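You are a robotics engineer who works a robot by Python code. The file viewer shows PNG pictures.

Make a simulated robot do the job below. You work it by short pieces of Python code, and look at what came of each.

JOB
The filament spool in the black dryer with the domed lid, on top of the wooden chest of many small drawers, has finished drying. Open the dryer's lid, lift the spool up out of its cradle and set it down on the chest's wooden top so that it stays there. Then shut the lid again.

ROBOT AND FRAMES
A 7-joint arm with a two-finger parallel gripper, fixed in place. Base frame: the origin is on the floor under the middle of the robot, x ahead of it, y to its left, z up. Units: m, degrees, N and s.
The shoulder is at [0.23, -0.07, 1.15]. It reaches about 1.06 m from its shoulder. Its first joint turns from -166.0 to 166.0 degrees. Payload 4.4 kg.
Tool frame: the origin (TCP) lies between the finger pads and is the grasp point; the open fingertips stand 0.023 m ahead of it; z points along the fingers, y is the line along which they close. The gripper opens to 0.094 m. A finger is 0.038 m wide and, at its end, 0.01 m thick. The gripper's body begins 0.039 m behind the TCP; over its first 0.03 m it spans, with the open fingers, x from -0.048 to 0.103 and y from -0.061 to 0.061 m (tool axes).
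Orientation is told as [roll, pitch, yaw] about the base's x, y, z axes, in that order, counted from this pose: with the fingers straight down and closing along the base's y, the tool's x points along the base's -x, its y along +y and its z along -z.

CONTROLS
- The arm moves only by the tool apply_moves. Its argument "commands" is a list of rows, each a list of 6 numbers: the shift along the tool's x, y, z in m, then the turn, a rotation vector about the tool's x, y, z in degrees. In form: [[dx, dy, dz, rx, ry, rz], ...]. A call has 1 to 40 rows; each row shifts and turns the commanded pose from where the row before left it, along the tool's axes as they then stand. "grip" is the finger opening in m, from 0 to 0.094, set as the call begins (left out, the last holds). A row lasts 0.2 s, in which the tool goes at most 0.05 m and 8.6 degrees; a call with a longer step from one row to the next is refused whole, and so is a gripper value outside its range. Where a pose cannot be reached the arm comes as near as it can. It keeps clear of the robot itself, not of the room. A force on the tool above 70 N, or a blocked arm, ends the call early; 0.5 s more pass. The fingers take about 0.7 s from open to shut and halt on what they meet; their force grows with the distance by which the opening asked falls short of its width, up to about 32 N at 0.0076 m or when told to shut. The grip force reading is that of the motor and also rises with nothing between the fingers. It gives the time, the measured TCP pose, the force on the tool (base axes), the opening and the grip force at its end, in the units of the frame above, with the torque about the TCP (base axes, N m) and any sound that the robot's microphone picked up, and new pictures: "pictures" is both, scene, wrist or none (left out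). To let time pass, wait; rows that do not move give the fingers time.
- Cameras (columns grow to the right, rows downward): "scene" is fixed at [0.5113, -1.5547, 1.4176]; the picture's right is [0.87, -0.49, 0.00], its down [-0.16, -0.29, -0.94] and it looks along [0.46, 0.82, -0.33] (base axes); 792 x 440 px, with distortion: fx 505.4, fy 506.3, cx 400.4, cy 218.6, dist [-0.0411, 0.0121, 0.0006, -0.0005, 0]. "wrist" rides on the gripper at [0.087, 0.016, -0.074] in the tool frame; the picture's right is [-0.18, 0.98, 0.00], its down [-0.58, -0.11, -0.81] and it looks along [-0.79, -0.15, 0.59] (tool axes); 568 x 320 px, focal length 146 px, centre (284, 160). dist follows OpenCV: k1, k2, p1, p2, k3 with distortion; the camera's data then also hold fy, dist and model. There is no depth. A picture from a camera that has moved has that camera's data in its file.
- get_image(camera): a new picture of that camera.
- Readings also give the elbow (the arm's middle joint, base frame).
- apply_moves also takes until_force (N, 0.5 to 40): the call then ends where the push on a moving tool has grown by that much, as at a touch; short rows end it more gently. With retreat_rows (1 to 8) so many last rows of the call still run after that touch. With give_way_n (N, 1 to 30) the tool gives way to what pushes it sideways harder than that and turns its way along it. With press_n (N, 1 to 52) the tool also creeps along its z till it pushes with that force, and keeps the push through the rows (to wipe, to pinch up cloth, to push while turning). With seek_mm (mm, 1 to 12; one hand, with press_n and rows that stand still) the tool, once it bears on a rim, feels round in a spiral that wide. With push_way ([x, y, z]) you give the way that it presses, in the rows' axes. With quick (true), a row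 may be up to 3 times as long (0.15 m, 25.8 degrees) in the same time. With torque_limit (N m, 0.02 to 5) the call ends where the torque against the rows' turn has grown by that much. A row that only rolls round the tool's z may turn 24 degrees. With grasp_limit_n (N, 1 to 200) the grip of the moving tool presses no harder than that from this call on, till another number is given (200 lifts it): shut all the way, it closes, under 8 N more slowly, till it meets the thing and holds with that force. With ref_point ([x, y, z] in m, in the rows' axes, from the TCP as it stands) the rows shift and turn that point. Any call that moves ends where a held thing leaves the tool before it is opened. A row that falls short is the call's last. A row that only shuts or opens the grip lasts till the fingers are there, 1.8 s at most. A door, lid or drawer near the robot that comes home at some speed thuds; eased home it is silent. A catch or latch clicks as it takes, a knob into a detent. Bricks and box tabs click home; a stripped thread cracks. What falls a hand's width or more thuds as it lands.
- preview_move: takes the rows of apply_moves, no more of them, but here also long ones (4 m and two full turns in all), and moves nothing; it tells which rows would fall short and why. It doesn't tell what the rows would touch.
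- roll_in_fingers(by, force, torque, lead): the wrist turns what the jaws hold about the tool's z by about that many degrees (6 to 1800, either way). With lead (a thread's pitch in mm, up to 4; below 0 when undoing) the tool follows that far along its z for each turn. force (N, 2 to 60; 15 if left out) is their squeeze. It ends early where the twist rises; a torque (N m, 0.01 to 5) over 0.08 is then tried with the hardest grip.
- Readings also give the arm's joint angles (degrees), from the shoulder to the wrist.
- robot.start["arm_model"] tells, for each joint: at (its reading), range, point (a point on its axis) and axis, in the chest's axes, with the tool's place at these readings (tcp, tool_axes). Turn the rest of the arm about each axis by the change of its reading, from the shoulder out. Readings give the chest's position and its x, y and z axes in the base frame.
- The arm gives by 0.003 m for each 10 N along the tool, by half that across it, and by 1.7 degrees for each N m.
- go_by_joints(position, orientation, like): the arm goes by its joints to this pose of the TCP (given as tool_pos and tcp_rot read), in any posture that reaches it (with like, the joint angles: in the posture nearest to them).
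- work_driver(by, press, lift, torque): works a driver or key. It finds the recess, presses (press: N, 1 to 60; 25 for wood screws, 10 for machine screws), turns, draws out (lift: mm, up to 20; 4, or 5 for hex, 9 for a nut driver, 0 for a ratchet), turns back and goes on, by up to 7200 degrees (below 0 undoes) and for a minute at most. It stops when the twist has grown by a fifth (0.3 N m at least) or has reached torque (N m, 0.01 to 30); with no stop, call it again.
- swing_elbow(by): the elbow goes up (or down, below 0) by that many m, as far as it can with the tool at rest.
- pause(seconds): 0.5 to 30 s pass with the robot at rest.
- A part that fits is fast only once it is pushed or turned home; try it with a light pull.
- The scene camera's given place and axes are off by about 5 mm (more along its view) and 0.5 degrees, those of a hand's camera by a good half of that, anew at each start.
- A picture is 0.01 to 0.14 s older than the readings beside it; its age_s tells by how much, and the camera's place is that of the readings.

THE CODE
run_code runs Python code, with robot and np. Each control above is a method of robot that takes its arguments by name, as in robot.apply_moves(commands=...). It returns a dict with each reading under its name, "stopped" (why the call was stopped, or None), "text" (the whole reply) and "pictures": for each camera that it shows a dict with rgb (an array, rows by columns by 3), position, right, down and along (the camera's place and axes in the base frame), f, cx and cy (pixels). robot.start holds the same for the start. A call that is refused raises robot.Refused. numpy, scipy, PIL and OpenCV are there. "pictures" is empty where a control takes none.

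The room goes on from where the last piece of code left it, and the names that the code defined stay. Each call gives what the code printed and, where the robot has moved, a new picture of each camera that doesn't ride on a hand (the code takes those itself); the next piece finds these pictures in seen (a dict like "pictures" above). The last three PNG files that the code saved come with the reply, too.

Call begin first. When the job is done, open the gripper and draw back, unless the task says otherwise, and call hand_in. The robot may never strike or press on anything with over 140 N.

Request:
begin()

```text
The code runs in /workdir/runs/start0.
t: 0.0
tool_pos: [0.5114, 0.0695, 1.3665]
tcp_rot: [0.0, 0.0, 0.0]
ft_force: [0.0, 0.4, -0.5]
wrist_torque: [0.01, 0.03, -0.01]
finger_gap: 0.0941
grasp_force: 0.1
joint angles: [-18.8, -17.4, 5.8, 121.9, 1.8, 75.4, 23.9]
elbow: [0.1341, -0.1, 1.6075]
chest position: [0.2318, 0.001, 1.1497]
chest axes: [[1.0, -0.0002, -0.0009], [0.0002, 1.0, 0.0002], [0.0009, -0.0002, 1.0]]
at 0 s; pictures: scene
```

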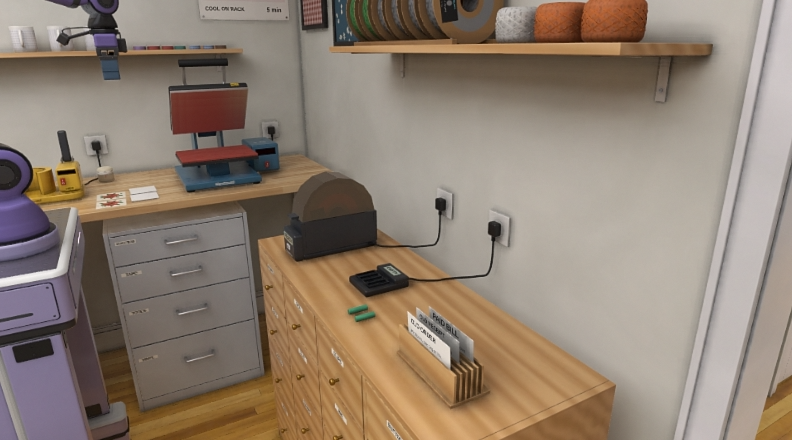

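```python
import numpy as np, cv2
from PIL import Image
print(robot.start.keys())
print(robot.start['arm_model'])
s=robot.get_image(camera='scene'); w=robot.get_image(camera='wrist')
print(s.keys()); 
for k,v in s['pictures']['scene'].items():
    if k!='rgb': print(k,v)
for k,v in w['pictures']['wrist'].items():
    if k!='rgb': print(k,v)
im=s['pictures']['scene']['rgb']
Image.fromarray(im[140:320,240:480]).resize((1200,900),Image.LANCZOS).save('a.png')
Image.fromarray(w['pictures']['wrist']['rgb']).resize((1136,640),Image.LANCZOS).save('b.png')
```

```text
dict_keys(['stopped', 'text', 't', 'tool_pos', 'tcp_rot', 'ft_force', 'wrist_torque', 'finger_gap', 'grasp_force', 'joint angles', 'elbow', 'chest position', 'chest axes', 'pictures', 'arm_model'])
{'at': [-18.77, -17.37, 5.79, 121.85, 1.78, 75.44, 23.86], 'range': [[-164.0, 164.0], [-84.0, 118.0], [-147.0, 147.0], [2.0, 147.0], [-164.0, 164.0], [-115.0, 115.0], [-172.0, 172.0]], 'point': [[-0.0009, -0.0698, -0.1595], [-0.001, -0.0698, 0.0005], [-0.0407, -0.0832, 0.134], [-0.097, -0.0978, 0.458], [0.0293, -0.0405, 0.4653], [0.2783, 0.0695, 0.3948], [0.2784, 0.0695, 0.3248]], 'axis': [[0.0009, -0.0002, -1.0], [-0.3217, 0.9468, -0.0004], [-0.2835, -0.0959, 0.9542], [-0.4112, 0.911, -0.0306], [0.8855, 0.3913, -0.2507], [-0.4043, 0.9146, -0.0005], [0.0009, -0.0002, -1.0]], 'slides': [False, False, False, False, False, False, False], 'tcp': [0.2785, 0.0695, 0.2178], 'tool_axes': [[-1.0, 0.0002, -0.0009], [0.0002, 1.0, -0.0002], [0.0009, -0.0002, -1.0]]}
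dict_keys(['stopped', 'text', 'taken', 'pictures'])
position [ 0.5113 -1.5547  1.4176]
right [ 0.8731 -0.4876  0.    ]
down [-0.1595 -0.2855 -0.945 ]
along [ 0.4608  0.825  -0.3271]
f 505.4
cx 400.4
cy 218.6
fy 506.3
dist [-0.0411  0.0121  0.0006 -0.0005  0.    ]
model radial
age_s 0.065
position [0.4227 0.0861 1.4389]
right [ 1.860e-01  9.825e-01 -2.000e-04]
down [ 0.5814 -0.11    0.8061]
along [ 0.7921 -0.15   -0.5917]
f 145.7
cx 284.0
cy 160.0
age_s 0.025
at 0 s; pictures: a.png, b.png
```

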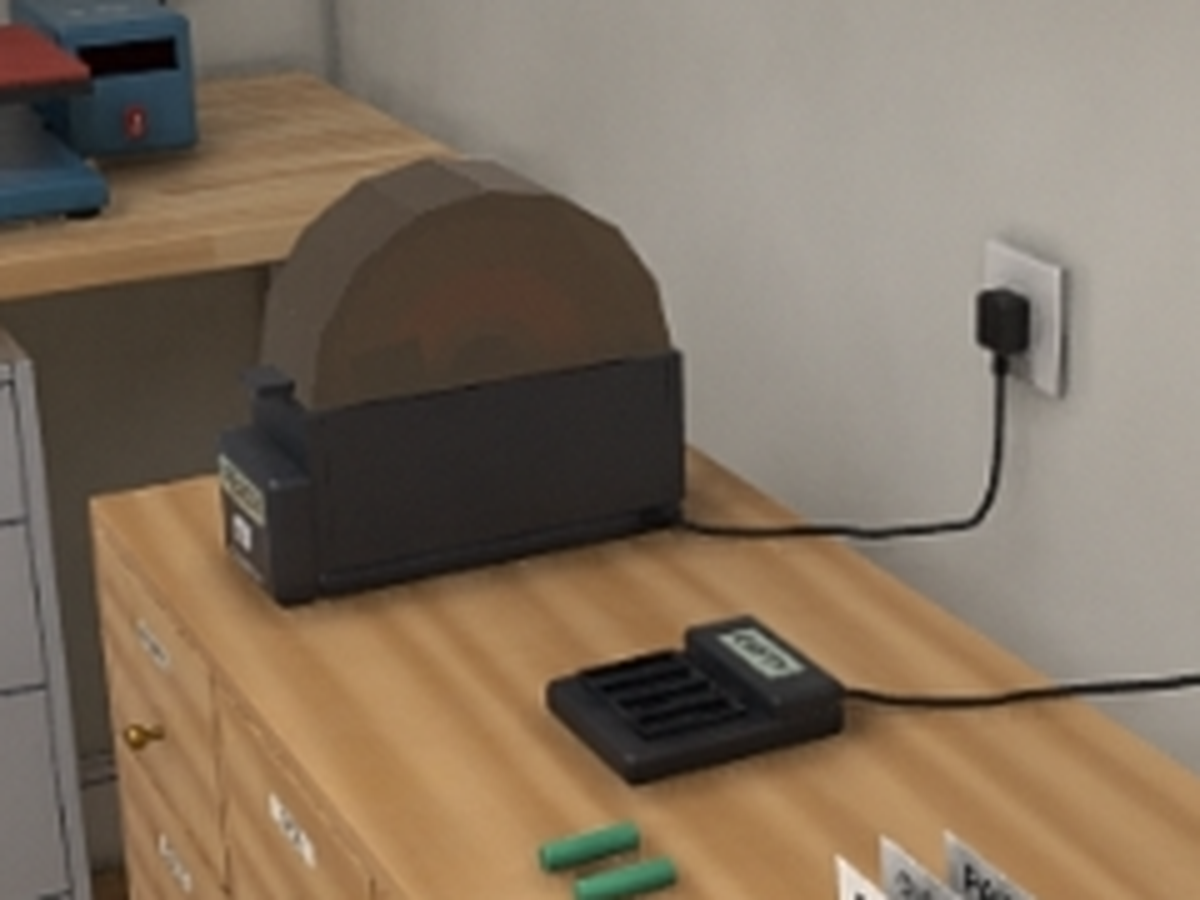

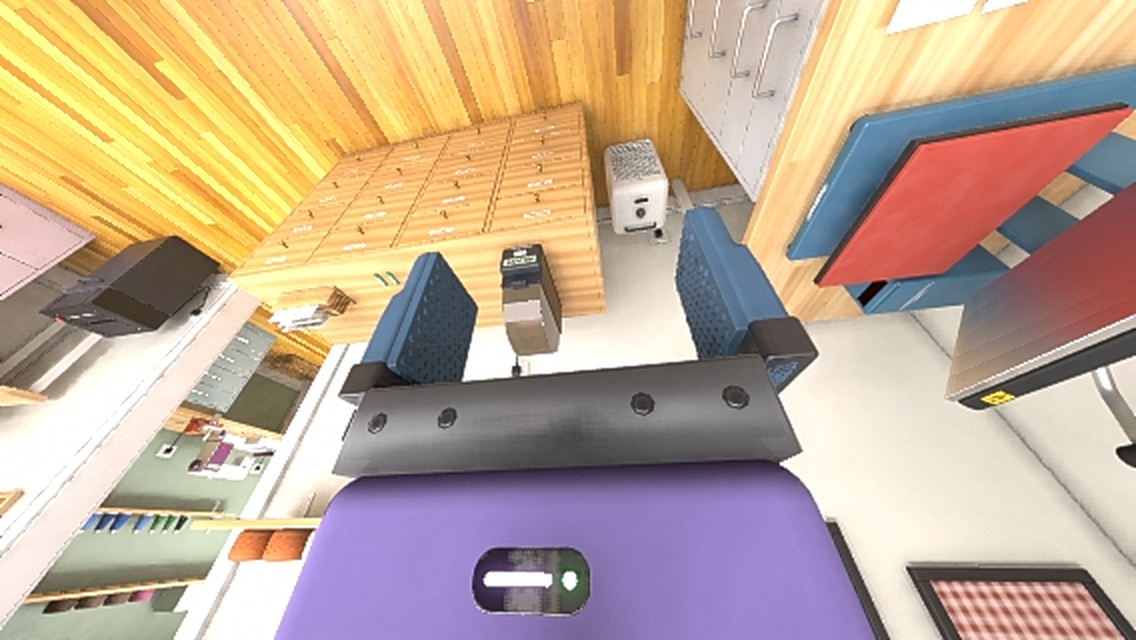

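```python
from scipy.spatial.transform import Rotation as Rot
R0=np.diag([-1.,1,-1])
def Rof(rpy): return Rot.from_euler('xyz',rpy,degrees=True).as_matrix()@R0
def rpyof(R): return Rot.from_matrix(R@R0.T).as_euler('xyz',degrees=True)
def Kd(c):
    K=np.array([[c['f'],0,c['cx']],[0,c.get('fy',c['f']),c['cy']],[0,0,1.]])
    d=np.array(c.get('dist',np.zeros(5)),float); return K,d
def Rc(c): return np.array([c['right'],c['down'],c['along']],float)
def ray(c,uv):
    K,d=Kd(c); p=cv2.undistortPoints(np.array([[uv]],float),K,d)[0,0]
    v=Rc(c).T@np.array([p[0],p[1],1]); return np.array(c['position'],float),v/np.linalg.norm(v)
def proj(c,P):
    P=np.atleast_2d(np.array(P,float)); K,d=Kd(c)
    q=(P-np.array(c['position']))@Rc(c).T
    return cv2.projectPoints(q,np.zeros(3),np.zeros(3),K,d)[0][:,0]
def tri(*obs):
    A=np.zeros((3,3));b=np.zeros(3)
    for c,uv in obs:
        o,v=ray(c,uv);M=np.eye(3)-np.outer(v,v);A+=M;b+=M@o
    P=np.linalg.solve(A,b)
    return P.round(4),[np.round(proj(c,P)[0]-uv,1).tolist() for c,uv in obs]
def onz(c,uv,z):
    o,v=ray(c,uv); return (o+v*(z-o[2])/v[2]).round(4)
def onplane(c,uv,p,n):
    o,v=ray(c,uv); n=np.array(n,float);return (o+v*((np.array(p)-o)@n)/(v@n)).round(4)
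S0=s['pictures']['scene'];W0=w['pictures']['wrist']
def zs(u,v): return (240+(u+.5)/5-.5,140+(v+.5)/5-.5)
def zw(u,v): return ((u+.5)/2-.5,(v+.5)/2-.5)
print('chest corner',tri((S0,zs(92,498)),(W0,zw(596,222))))
print('dryer front corner',tri((S0,zs(282,602)),(W0,zw(502,250))))
print('green',tri((S0,zs(588,846)),(W0,zw(393,277))))
print('tab',tri((S0,zs(268,378)),(W0,zw(523,281))))
Image.fromarray(W0['rgb'][100:200,220:320]).resize((1000,1000),Image.BICUBIC).save('b.png')
```

```text
chest corner (array([0.8711, 0.071 , 0.7963]), [[1.4, -1.2], [-0.2, -1.2]])
dryer front corner (array([ 0.9133, -0.1934,  0.8069]), [[-0.2, 0.3], [0.1, 0.2]])
green (array([ 0.9485, -0.5555,  0.8098]), [[-0.3, 0.4], [0.1, 0.2]])
tab (array([ 0.9323, -0.1274,  0.9228]), [[-0.9, 1.1], [0.2, 0.8]])
at 0 s; pictures: b.png
```

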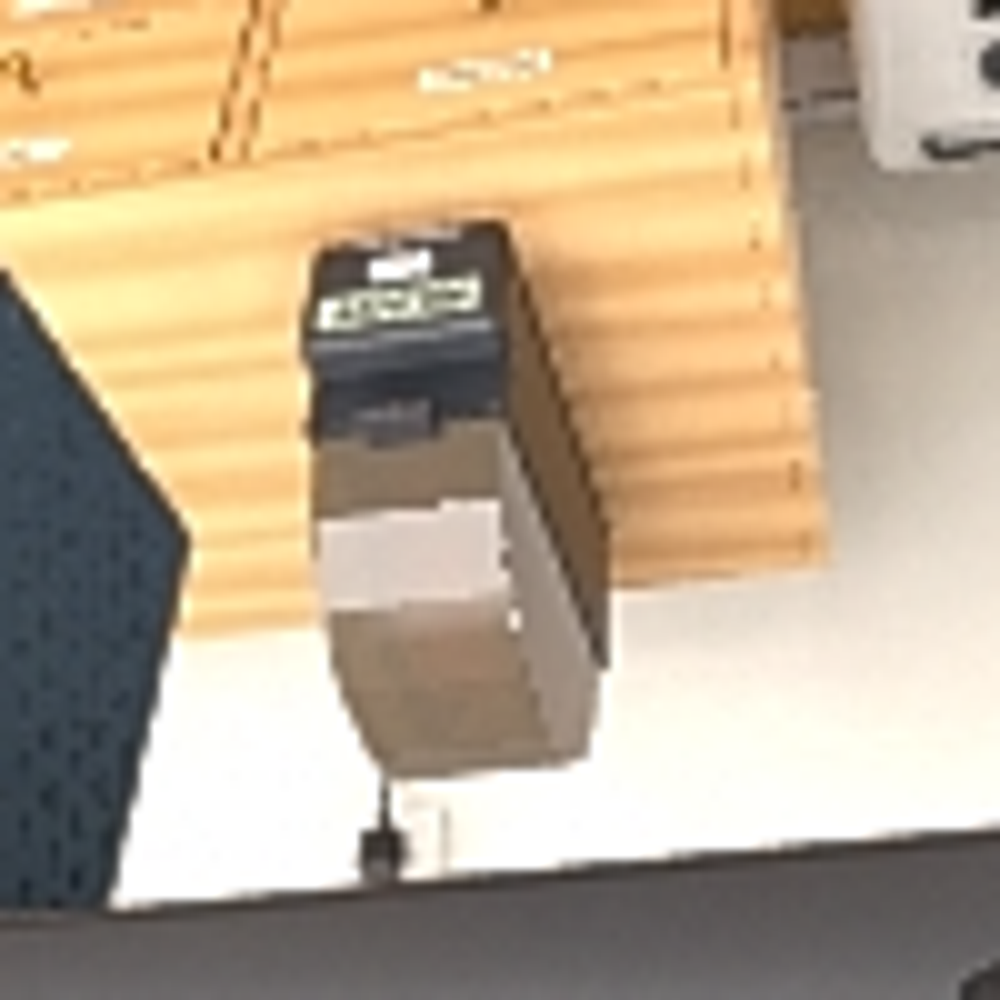

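```python
st={'r':robot.start}
def cur():
    r=st['r']; return np.array(r['tool_pos'],float),Rof(r['tcp_rot'])
def rows_to(p0,Ra,p1,Rb,step=0.04,astep=7,n=None):
    rv=Rot.from_matrix(Ra.T@Rb).as_rotvec()
    if n is None: n=int(max(1,np.ceil(np.linalg.norm(p1-p0)/step),np.ceil(np.degrees(np.linalg.norm(rv))/astep)))
    rows=[];R=Ra.copy()
    for i in range(n):
        rows.append(list(R.T@(p1-p0)/n)+list(np.degrees(rv)/n)); R=R@Rot.from_rotvec(rv/n).as_matrix()
    return [[float(x) for x in r] for r in rows]
def path_rows(poses,**k):
    p,R=cur();rows=[]
    for p1,R1 in poses:
        p1=np.array(p1,float)
        if R1 is None: R1=R
        R1=np.array(R1,float)
        if R1.shape==(3,): R1=Rof(R1)
        rows+=rows_to(p,R,p1,R1,**k);p,R=p1,R1
    return rows
def rep(r):
    print({k:r.get(k) for k in ['stopped','t','tool_pos','tcp_rot','ft_force','wrist_torque','finger_gap','grasp_force','joint angles','elbow']})
    ex=[l for l in r['text'].split('\n') if not any(l.startswith(k) for k in ['t:','tool_pos','tcp_rot','ft_force','wrist_torque','finger_gap','grasp_force','joint angles','elbow','chest'])]
    if ex: print('  TEXT:',ex)
def do(rows,**k):
    r=robot.apply_moves(commands=rows,**k); st['r']=r; rep(r); return r
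def go(p,R=None,step=0.04,astep=7,**k):
    return do(path_rows([(p,R)],step=step,astep=astep),**k)
def prev(poses,**k):
    print(robot.preview_move(commands=path_rows(poses,**k))['text'])
pics={}
def wr(name,scale=2,flip=False):
    c=robot.get_image(camera='wrist')['pictures']['wrist'];pics[name]=c
    im=Image.fromarray(c['rgb']).resize((568*scale,320*scale),Image.BICUBIC)
    im.save('w_%s.png'%name);return c
def sc(name,box=(230,100,470,320),scale=4):
    c=robot.get_image(camera='scene')['pictures']['scene'];pics[name]=c
    x0,y0,x1,y1=box
    Image.fromarray(c['rgb'][y0:y1,x0:x1]).resize(((x1-x0)*scale,(y1-y0)*scale),Image.BICUBIC).save('s_%s.png'%name);return c
def crop(c,box,scale,fn,pts=None):
    x0,y0,x1,y1=box
    im=np.array(Image.fromarray(c['rgb'][y0:y1,x0:x1]).resize(((x1-x0)*scale,(y1-y0)*scale),Image.BICUBIC))
    if pts is not None:
        for u,v in proj(c,pts):
            cv2.circle(im,(int(round((u-x0+.5)*scale-.5)),int(round((v-y0+.5)*scale-.5))),3,(255,0,0),-1)
    Image.fromarray(im).save(fn)
def un(box,scale,u,v): return (box[0]+(u+.5)/scale-.5,box[1]+(v+.5)/scale-.5)
for uv in [(258.5,240),(615,384),(379,229),(520,440),(367,400)]: print(uv,onz(S0,uv,0.803))
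prev([((0.80,-0.13,1.08),(0,0,0))])
go((0.80,-0.13,1.08),(0,0,0))
wr('a');
```

```text
(258.5, 240) [0.8599 0.0361 0.803 ]
(615, 384) [ 1.2644 -1.0534  0.803 ]
(379, 229) [ 1.2572 -0.0652  0.803 ]
(520, 440) [ 1.0061 -1.0736  0.803 ]
(367, 400) [ 0.8295 -0.8596  0.803 ]
every row is in reach
{'stopped': None, 't': 3.5, 'tool_pos': [0.7979, -0.132, 1.0807], 'tcp_rot': [0.0, 0.1, 0.0], 'ft_force': [-0.9, 1.0, 0.7], 'wrist_torque': [-0.02, 0.0, -0.03], 'finger_gap': 0.0941, 'grasp_force': 0.1, 'joint angles': [0.4, 29.1, -7.4, 109.1, 5.4, 42.2, -10.8], 'elbow': [0.4914, -0.0769, 1.5381]}
  TEXT: ["joints allow a turn about the tool's z of: [230.0, -220.0]"]
at 4 s; pictures: scene, w_a.png
```

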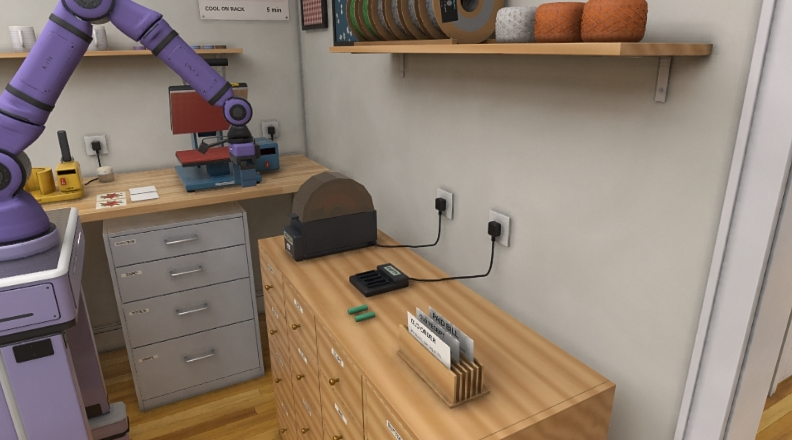

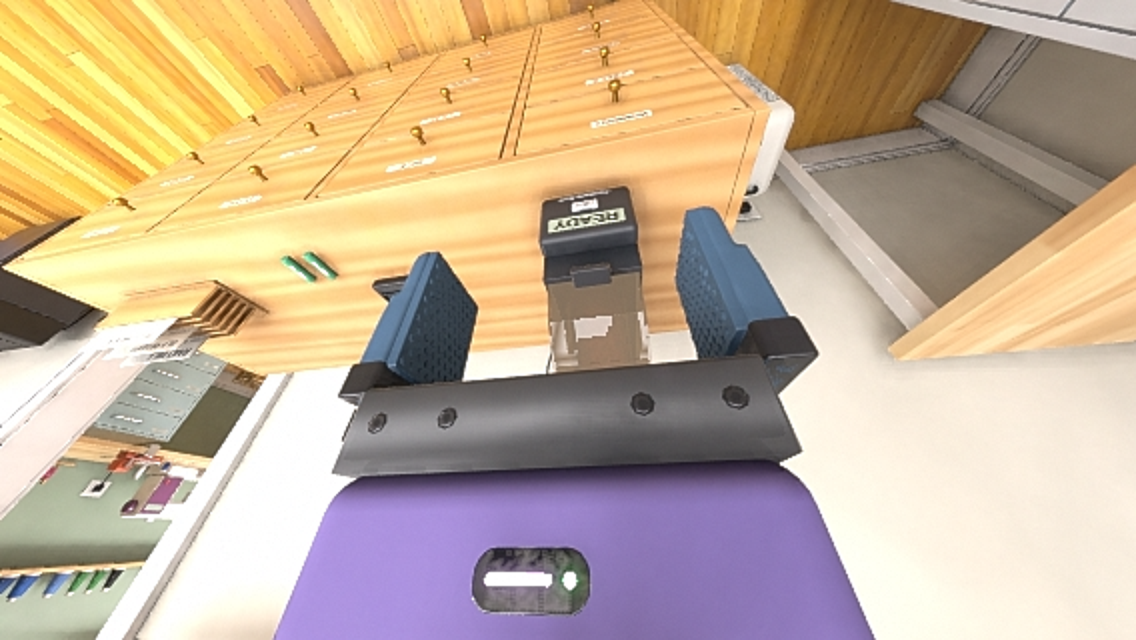

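```python
go((0.86,-0.135,0.98),(0,0,0)); c=wr('b'); crop(c,(220,60,380,200),6,'b.png')
go((0.95,-0.135,1.10),(0,0,0)); c=wr('c'); crop(c,(220,50,380,190),6,'c.png')
```

```text
{'stopped': None, 't': 4.6, 'tool_pos': [0.8598, -0.1336, 0.9783], 'tcp_rot': [-0.1, 0.2, 0.0], 'ft_force': [0.2, 0.0, 0.0], 'wrist_torque': [0.01, -0.05, 0.02], 'finger_gap': 0.0941, 'grasp_force': 0.1, 'joint angles': [1.5, 43.2, -5.9, 99.8, 6.6, 37.4, -11.1], 'elbow': [0.5794, -0.0845, 1.4626]}
  TEXT: ["joints allow a turn about the tool's z of: [230.0, -210.0]"]
{'stopped': None, 't': 5.9, 'tool_pos': [0.951, -0.1327, 1.1021], 'tcp_rot': [0.2, -0.4, 0.0], 'ft_force': [0.2, -0.2, -0.1], 'wrist_torque': [-0.01, -0.01, -0.02], 'finger_gap': 0.0941, 'grasp_force': 0.1, 'joint angles': [1.0, 42.9, -6.6, 79.3, 5.5, 57.7, -8.7], 'elbow': [0.5781, -0.0823, 1.4648]}
  TEXT: ["joints allow a turn about the tool's z of: [210.0, -200.0]"]
at 6 s; pictures: scene, b.png, w_c.png, c.png
```

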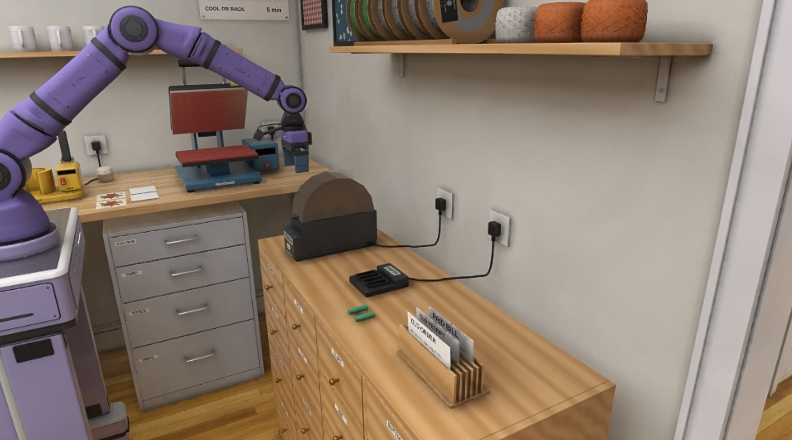

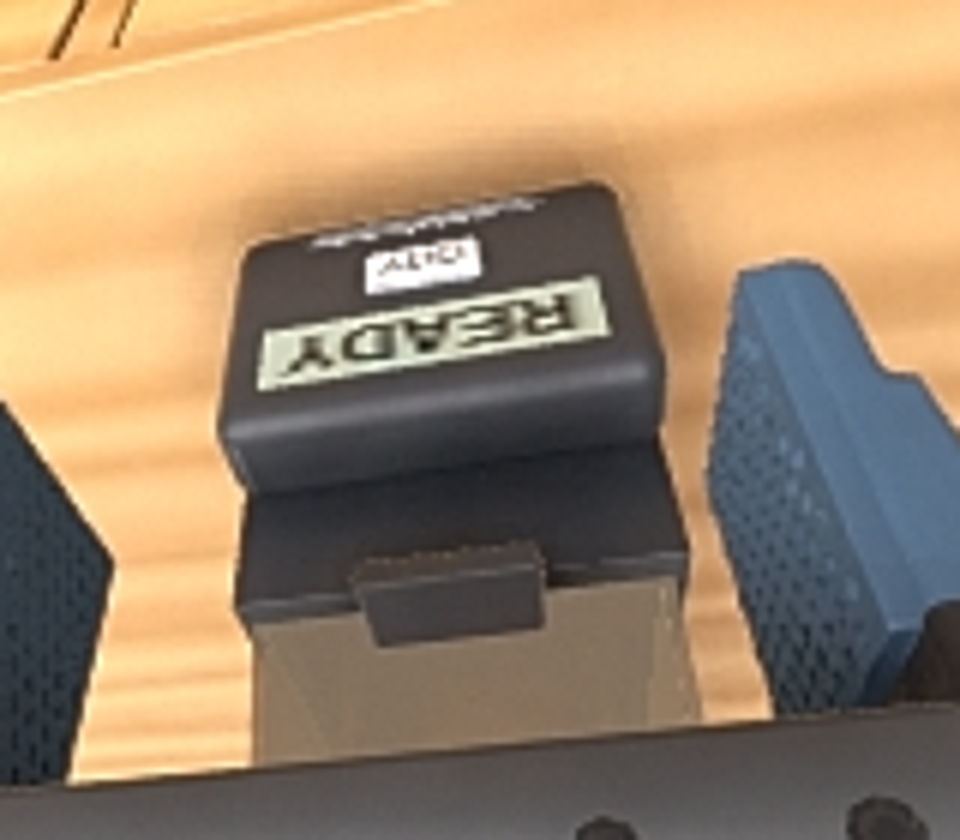

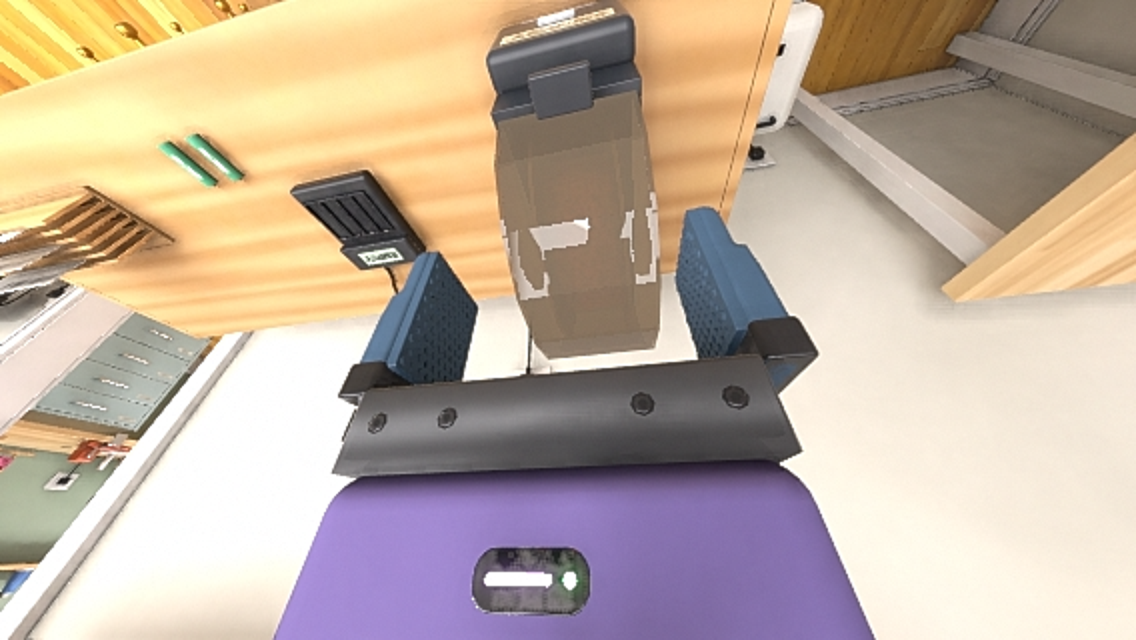

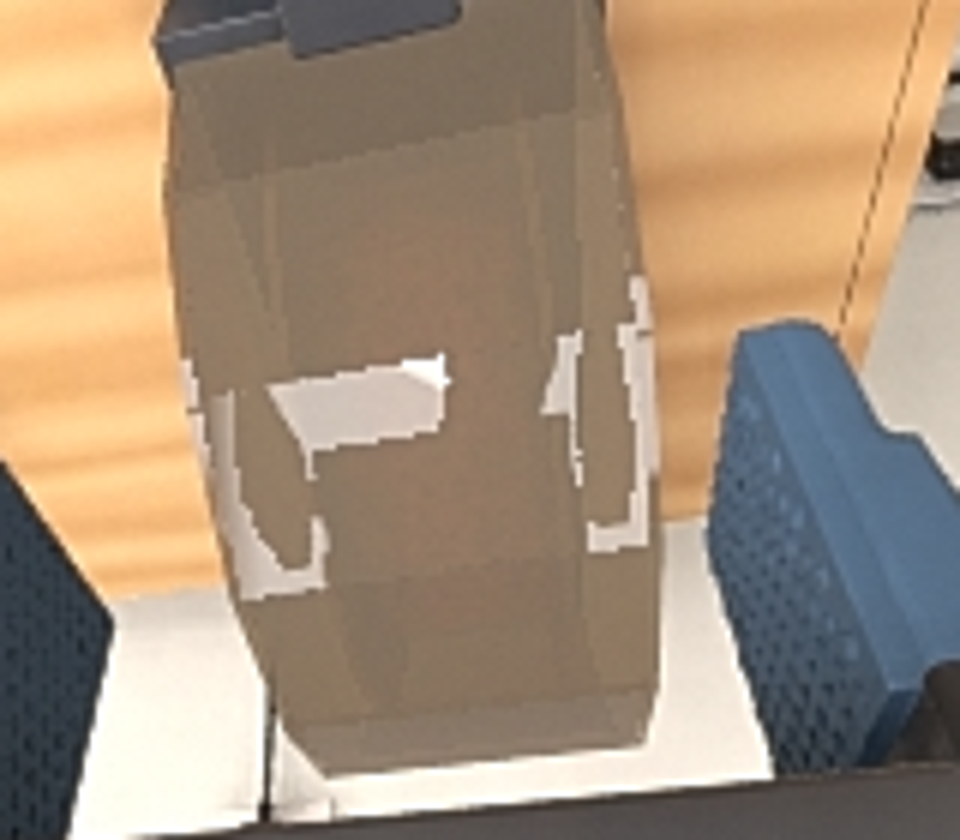

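```python
B=(220,60,380,200)
b=pics['b'];c=pics['c'];a=pics['a']
crop(c,(230,0,340,80),9,'c.png')
crop(a,(260,85,340,165),11,'a.png')
crop(W0,(60,220,200,320),7,'b.png')
```

```text
at 6 s; pictures: c.png, a.png, b.png
```

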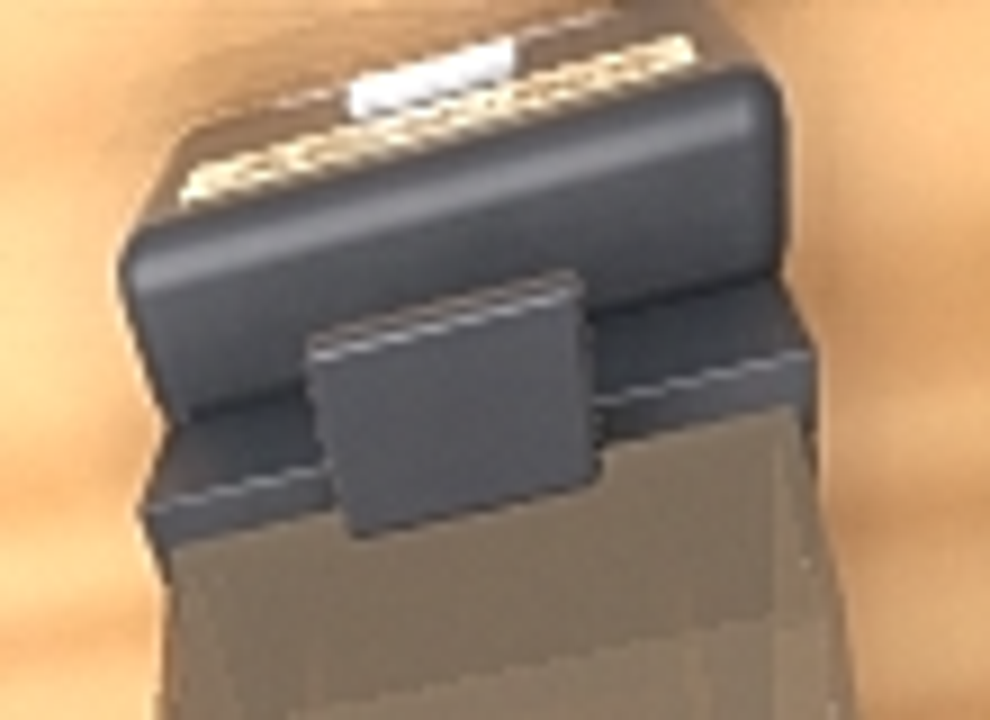

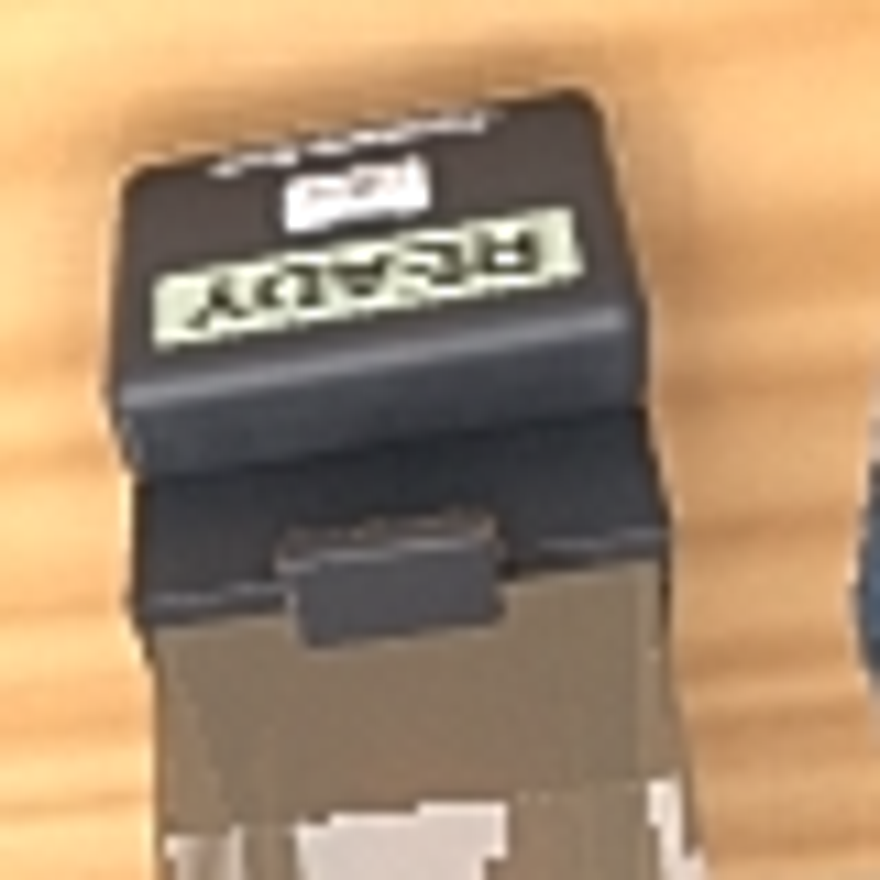

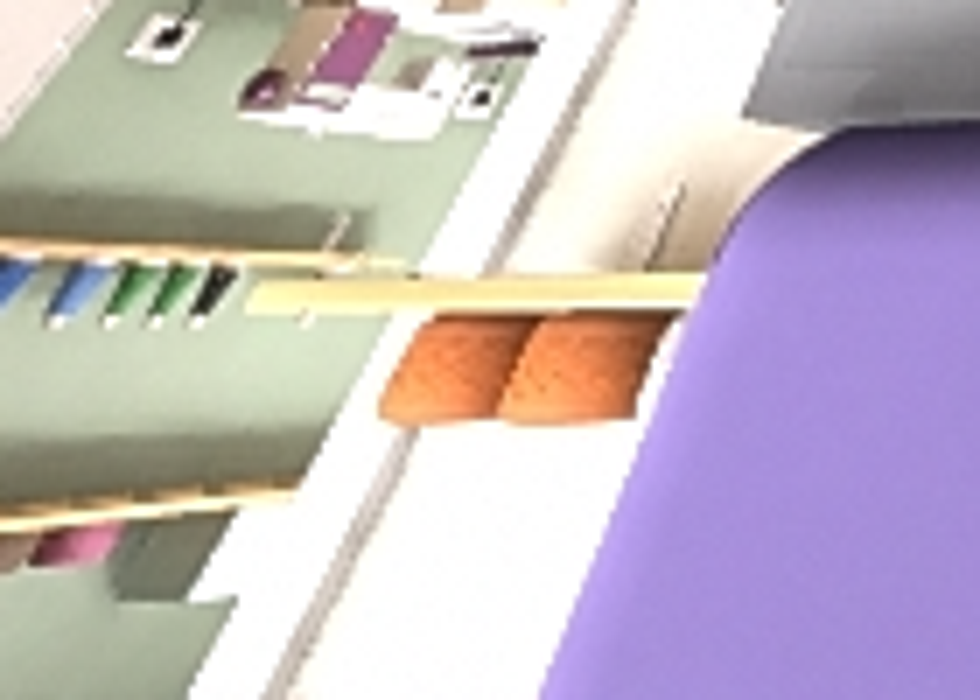

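```python
ub=lambda u,v:un(B,6,u,v); uc=lambda u,v:un((230,0),9,u,v); ua=lambda u,v:un((260,85),11,u,v)
F={
'tab front top -y':[(b,ub(357,592)),(c,uc(310,360)),(a,ua(282,570))],
'tab front top +y':[(b,ub(543,566)),(c,uc(580,290)),(a,ua(497,537))],
'tab back top -y':[(b,ub(378,648)),(c,uc(352,540)),(a,ua(305,648))],
'tab back top +y':[(b,ub(543,625)),(c,uc(598,480)),(a,ua(503,620))],
'rim front -y':[(b,ub(237,608)),(c,uc(143,515)),(a,ua(130,610))],
'rim front +y':[(b,ub(688,550)),(c,uc(815,350)),(a,ua(670,530))],
'lid front -y':[(b,ub(252,625)),(c,uc(170,550)),(a,ua(153,632))],
'lid front +y':[(b,ub(676,576)),(c,uc(795,408)),(a,ua(658,560))],
'disp top -y':[(b,ub(258,391)),(c,uc(180,205)),(a,ua(155,350))],
'disp top +y':[(b,ub(612,335)),(c,uc(697,60)),(a,ua(585,275))],
'nose back -y':[(b,ub(250,495)),(c,uc(180,420)),(a,ua(140,482))],
'nose back +y':[(b,ub(658,440)),(c,uc(780,275)),(a,ua(642,410))],
}
for k,o in F.items():
    P,e=tri(*o);print(k,P,e,'scene',proj(S0,P).round(1))
print('shelf',tri((S0,(620,44)),(W0,un((60,220),7,245,312))))
for uv in [(331,47),(331,53),(620,55),(712,45),(712,56)]:
    print(uv,[onplane(S0,uv,(x,0,0),(1,0,0)) for x in (1.03,1.08,1.28)])
crop(S0,(270,160,400,270),8,'a.png')
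```

```text
tab front top -y [ 0.9172 -0.1513  0.9394] [[-1.1, -0.2], [0.6, -0.1], [0.3, 0.2]] scene [[289.5 214.1]]
tab front top +y [ 0.9167 -0.1119  0.9388] [[-1.3, -0.0], [1.1, -0.4], [0.1, 0.1]] scene [[285.4 210.7]]
tab back top -y [ 0.94   -0.1512  0.9387] [[-1.0, -0.3], [0.8, -0.2], [0.1, 0.4]] scene [[296.9 213.1]]
tab back top +y [ 0.9395 -0.1124  0.9379] [[-0.9, -0.1], [0.8, -0.3], [0.1, 0.1]] scene [[292.8 209.9]]
rim front -y [ 0.9346 -0.1855  0.9266] [[-1.1, -0.1], [0.7, 0.0], [0.3, 0.1]] scene [[299.1 220.5]]
rim front +y [ 0.9329 -0.0787  0.9264] [[-1.1, 0.0], [0.6, -0.4], [0.3, 0.1]] scene [[287.6 210.8]]
lid front -y [ 0.9393 -0.1824  0.9289] [[-0.7, -0.1], [0.7, -0.1], [0.0, 0.1]] scene [[300.3 219.2]]
lid front +y [ 0.9387 -0.0815  0.9285] [[-1.2, -0.2], [1.0, -0.5], [0.1, 0.2]] scene [[289.6 210.1]]
disp top -y [ 0.9076 -0.1755  0.8803] [[-0.8, -0.0], [0.4, 0.1], [0.3, 0.0]] scene [[290.3 235.8]]
disp top +y [ 0.9062 -0.0894  0.881 ] [[-1.2, -0.1], [1.3, -0.6], [-0.1, 0.3]] scene [[281.3 226.9]]
nose back -y [ 0.9325 -0.1843  0.8908] [[-0.6, -0.1], [0.1, 0.1], [0.4, 0.1]] scene [[299.1 231.9]]
nose back +y [ 0.9317 -0.0793  0.892 ] [[-1.0, 0.2], [0.6, -0.3], [0.3, -0.0]] scene [[288.1 221.3]]
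shelf (array([ 1.1514, -1.0502,  1.4236]), [[0.4, -2.8], [0.6, -0.9]])
(331, 47) [array([ 1.03  , -0.2541,  1.4111]), array([ 1.08  , -0.1287,  1.4105]), array([1.28  , 0.3728, 1.408 ])]
(331, 53) [array([ 1.03  , -0.2524,  1.3961]), array([ 1.08  , -0.1268,  1.394 ]), array([1.28  , 0.3753, 1.3857])]
(620, 55) [array([ 1.03  , -1.1477,  1.4073]), array([ 1.08  , -1.1085,  1.4063]), array([ 1.28  , -0.9516,  1.4023])]
(712, 45) [array([ 1.03  , -1.2537,  1.4193]), array([ 1.08  , -1.2247,  1.4195]), array([ 1.28  , -1.1087,  1.4201])]
(712, 56) [array([ 1.03  , -1.2557,  1.409 ]), array([ 1.08  , -1.2269,  1.4082]), array([ 1.28  , -1.1116,  1.4049])]
at 6 s; pictures: a.png
```

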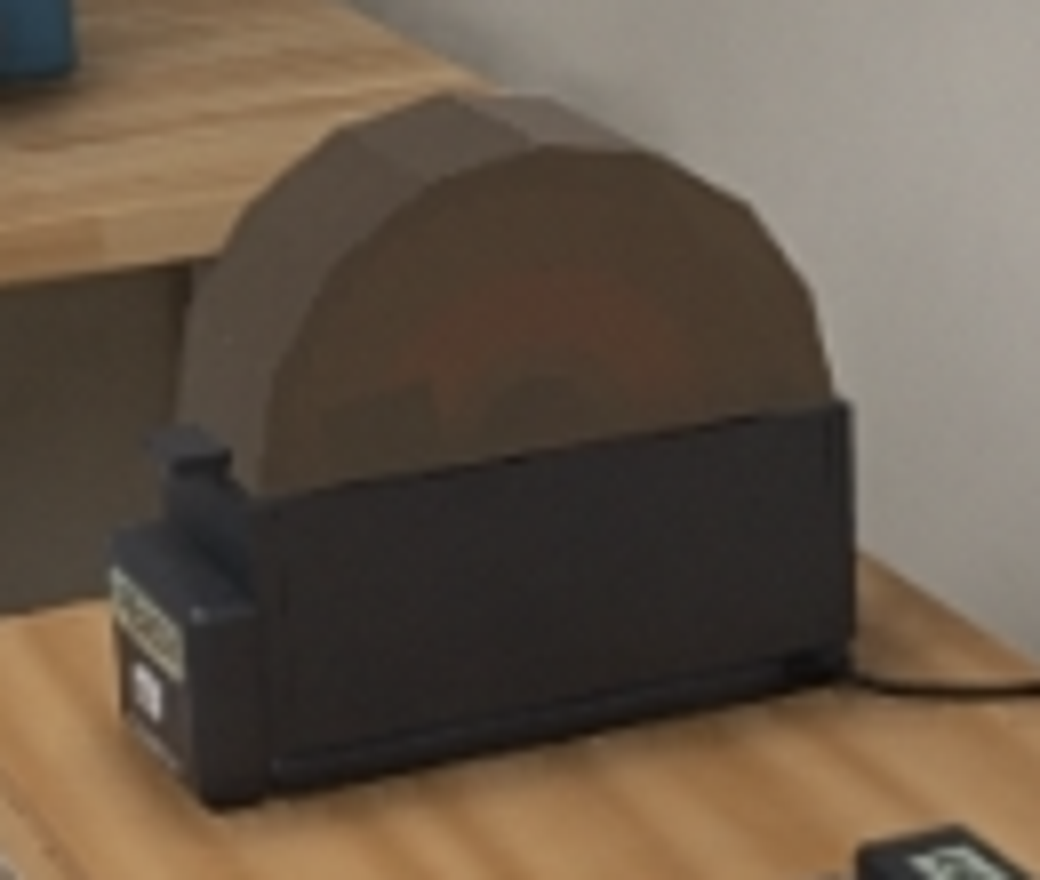

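```python
def settle(t=0.5):
    r=robot.pause(seconds=t); st['r']=r; rep(r); return r
settle()
ps=[((0.95,-0.27,1.10),(0,0,90)),((0.96,-0.255,0.96),(0,0,90))]
prev(ps)
do(path_rows(ps)); settle(); wr('d');
prev([((1.13,-0.255,0.98),(0,0,90))])
```

```text
{'stopped': None, 't': 6.4, 'tool_pos': [0.9502, -0.1326, 1.1007], 'tcp_rot': [0.2, -0.4, 0.0], 'ft_force': [0.1, 0.3, -0.6], 'wrist_torque': [-0.04, -0.04, -0.02], 'finger_gap': 0.0941, 'grasp_force': 0.1, 'joint angles': [1.1, 42.9, -6.5, 79.3, 5.6, 57.6, -8.8], 'elbow': [0.5773, -0.083, 1.4639]}
  TEXT: ['mean force: [-0.02, -0.34, -0.03]']
every row is in reach
{'stopped': None, 't': 10.1, 'tool_pos': [0.9621, -0.2573, 0.961], 'tcp_rot': [0.1, 0.2, 90.0], 'ft_force': [0.7, -0.1, -0.1], 'wrist_torque': [0.02, 0.0, -0.02], 'finger_gap': 0.0941, 'grasp_force': 0.1, 'joint angles': [20.9, 56.7, 11.7, 74.1, -13.0, 50.4, -96.0], 'elbow': [0.6181, -0.21, 1.3735]}
  TEXT: ["joints allow a turn about the tool's z of: [310.0, -100.0]"]
{'stopped': None, 't': 10.6, 'tool_pos': [0.9622, -0.257, 0.9608], 'tcp_rot': [0.1, 0.2, 90.0], 'ft_force': [-0.5, -0.5, -0.5], 'wrist_torque': [-0.01, 0.0, -0.02], 'finger_gap': 0.0941, 'grasp_force': 0.0, 'joint angles': [20.9, 56.7, 11.7, 74.2, -13.0, 50.4, -95.9], 'elbow': [0.6181, -0.21, 1.3735]}
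  TEXT: ['mean force: [-0.23, 0.01, -0.15]']
would fall short: row 5 (row 5: the arm is stretched; short by 0.033 m and 0.0 degrees; no clear posture reaches the last pose from here)
at 11 s; pictures: scene, w_d.png
```

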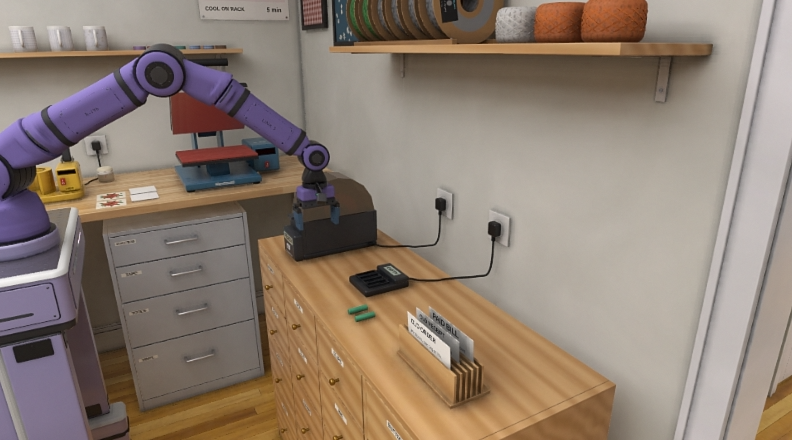

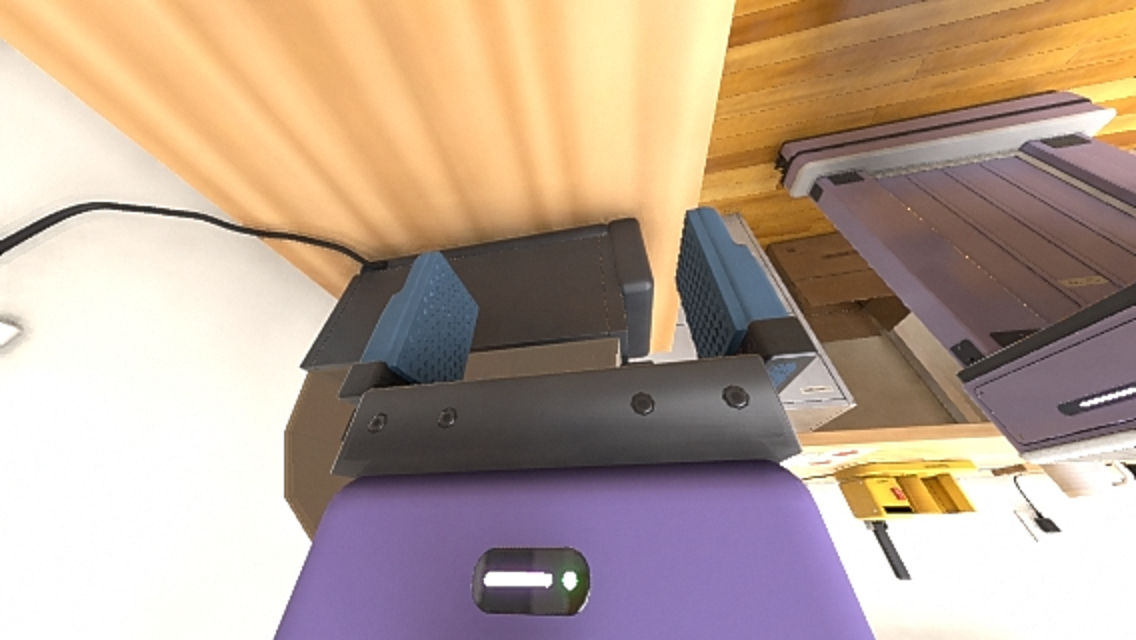

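```python
go((0.95,-0.25,0.98),(0,-35,90)); settle(); c=wr('e',3)
prev([((1.12,-0.25,1.02),(0,-35,70))])
```

```text
{'stopped': None, 't': 12.3, 'tool_pos': [0.9489, -0.249, 0.9805], 'tcp_rot': [0.1, -35.0, 90.1], 'ft_force': [0.3, 0.4, 0.3], 'wrist_torque': [-0.02, -0.03, 0.0], 'finger_gap': 0.0941, 'grasp_force': 0.1, 'joint angles': [37.8, 63.1, 31.7, 69.8, 5.4, 63.6, -112.1], 'elbow': [0.585, -0.3169, 1.3285]}
  TEXT: ["joints allow a turn about the tool's z of: [310.0, -90.0]"]
{'stopped': None, 't': 12.8, 'tool_pos': [0.9489, -0.2493, 0.9805], 'tcp_rot': [0.0, -34.8, 90.0], 'ft_force': [0.2, -1.0, -0.1], 'wrist_torque': [0.03, 0.02, -0.02], 'finger_gap': 0.0941, 'grasp_force': 0.0, 'joint angles': [37.8, 63.1, 31.7, 69.8, 5.4, 63.6, -112.1], 'elbow': [0.5841, -0.3182, 1.3285]}
  TEXT: ['mean force: [-0.09, 0.06, -0.04]']
would fall short: row 5 (row 5: the arm is stretched; short by 0.017 m and 2.0 degrees; no clear posture reaches the last pose from here; it does with the tool turned by [-8.0, -23.0, -17.0] degrees about the base axes)
at 13 s; pictures: scene, w_e.png
```

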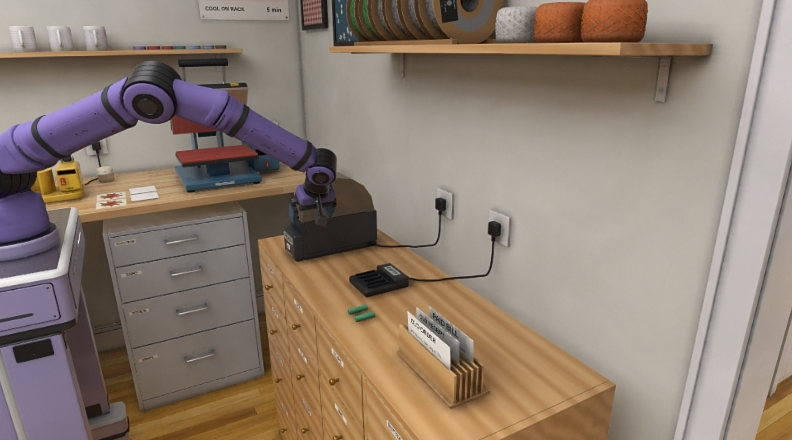

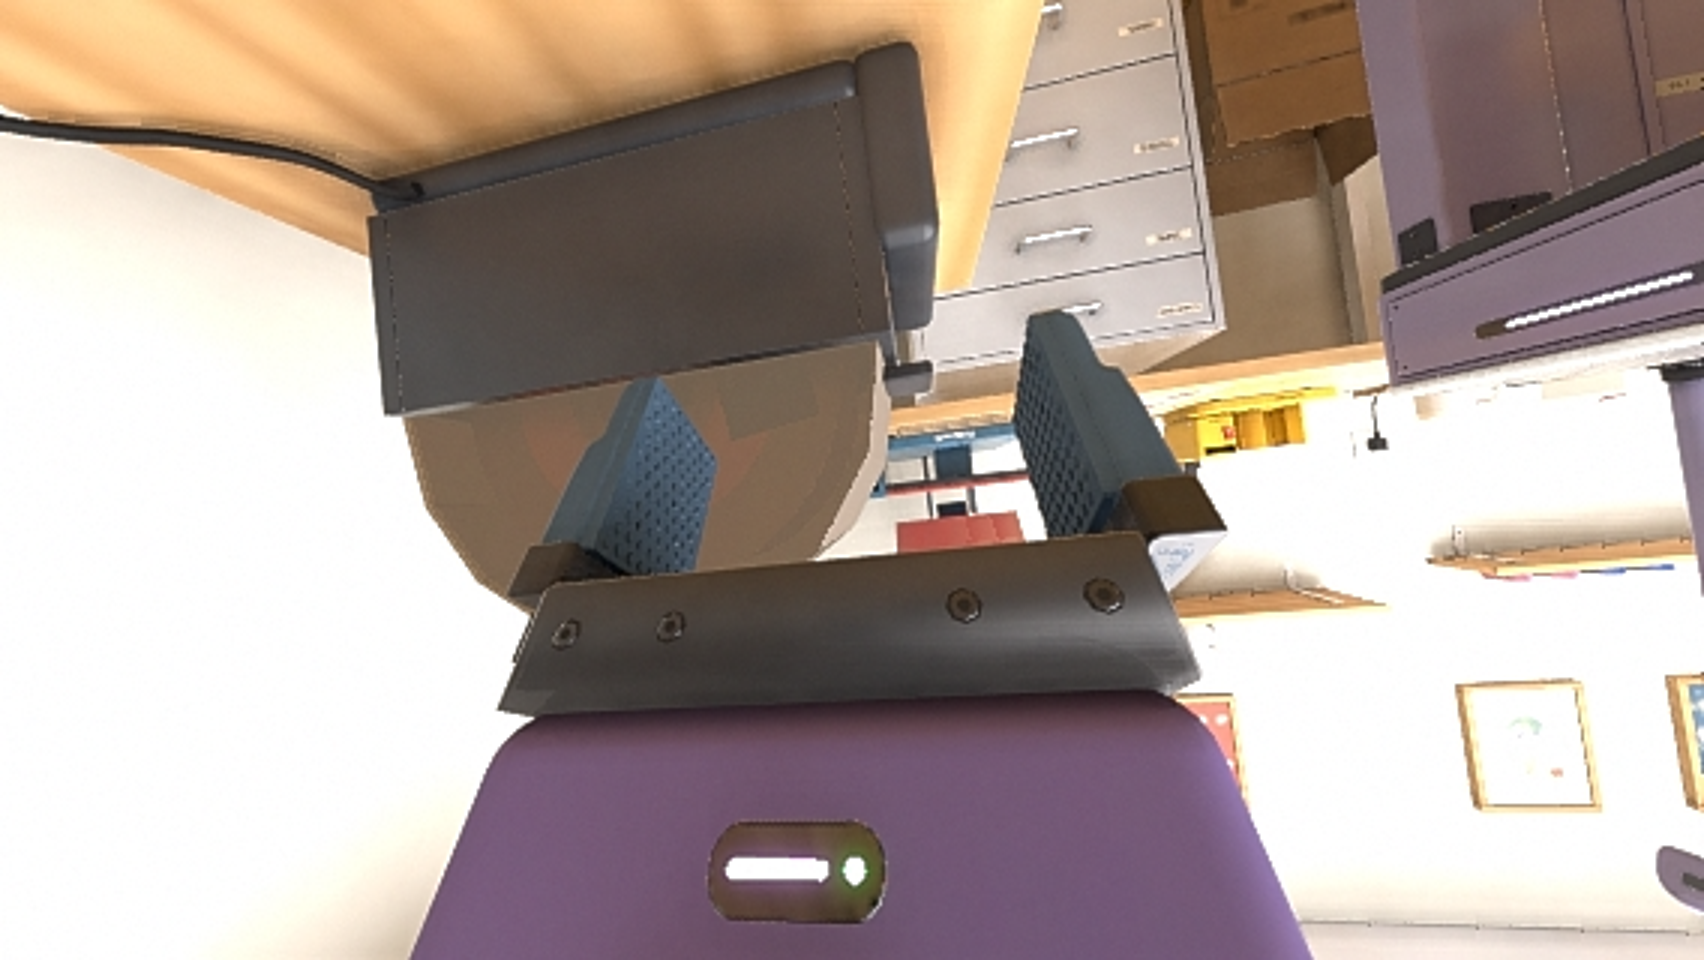

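```python
e=pics['e'];d=pics['d']
ue=lambda u,v:un((0,0),3,u,v); ud=lambda u,v:un((0,0),2,u,v); us=lambda u,v:un((270,160),8,u,v)
print('rim back',tri((e,ue(385,415)),(d,ud(301,368)),(S0,us(850,402))))
print('rim front',tri((e,ue(892,331)),(d,ud(626,331)),*F['rim front -y']))
print('low back',tri((e,ue(368,217)),(S0,us(857,637))))
for uv in [(385,415),(892,331),(368,217),(857,95),(853,62),(912,42),(403,417),(427,508),(477,578),(876,343),(870,455),(815,555)]:
    print(uv,onplane(e,ue(*uv),(0,-0.185,0),(0,1,0)))
for uv in [(265,495),(275,375),(335,265),(430,185),(535,148),(655,152),(750,205),(808,290),(835,398),(850,402),(250,505),(270,790),(845,675)]:
    print(uv,onplane(S0,us(*uv),(0,-0.185,0),(0,1,0)))
crop(e,(270,90,330,150),14,'a.png')
```

```text
rim back (array([ 1.1879, -0.1833,  0.924 ]), [[1.2, -1.4], [-0.5, -2.3], [0.0, -1.6]])
rim front (array([ 0.9355, -0.1856,  0.926 ]), [[0.5, 0.4], [0.3, -0.8], [-0.9, -0.1], [0.9, 0.6], [0.3, 0.2]])
low back (array([ 1.1899, -0.1842,  0.8216]), [[0.2, -2.3], [0.3, -0.9]])
(385, 415) [ 1.1879 -0.185   0.9265]
(892, 331) [ 0.936  -0.185   0.9253]
(368, 217) [ 1.1894 -0.185   0.8257]
(857, 95) [ 0.9397 -0.185   0.8246]
(853, 62) [ 0.9399 -0.185   0.8103]
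(912, 42) [ 0.9151 -0.185   0.8083]
(403, 417) [ 1.1774 -0.185   0.9288]
(427, 508) [ 1.1674 -0.185   0.9747]
(477, 578) [ 1.1423 -0.185   1.0105]
(876, 343) [ 0.943  -0.185   0.9291]
(870, 455) [ 0.9504 -0.185   0.9746]
(815, 555) [ 0.9778 -0.185   1.0133]
(265, 495) [ 0.9454 -0.185   0.9216]
(275, 375) [ 0.9522 -0.185   0.967 ]
(335, 265) [ 0.9776 -0.185   1.0052]
(430, 185) [ 1.0159 -0.185   1.0304]
(535, 148) [ 1.0579 -0.185   1.0391]
(655, 152) [ 1.1064 -0.185   1.0314]
(750, 205) [ 1.1454 -0.185   1.0054]
(808, 290) [ 1.1694 -0.185   0.9679]
(835, 398) [ 1.1803 -0.185   0.9218]
(850, 402) [ 1.1869 -0.185   0.9191]
(250, 505) [ 0.9395 -0.185   0.9187]
(270, 790) [ 0.9396 -0.185   0.8044]
(845, 675) [ 1.1826 -0.185   0.8035]
at 13 s; pictures: a.png
```

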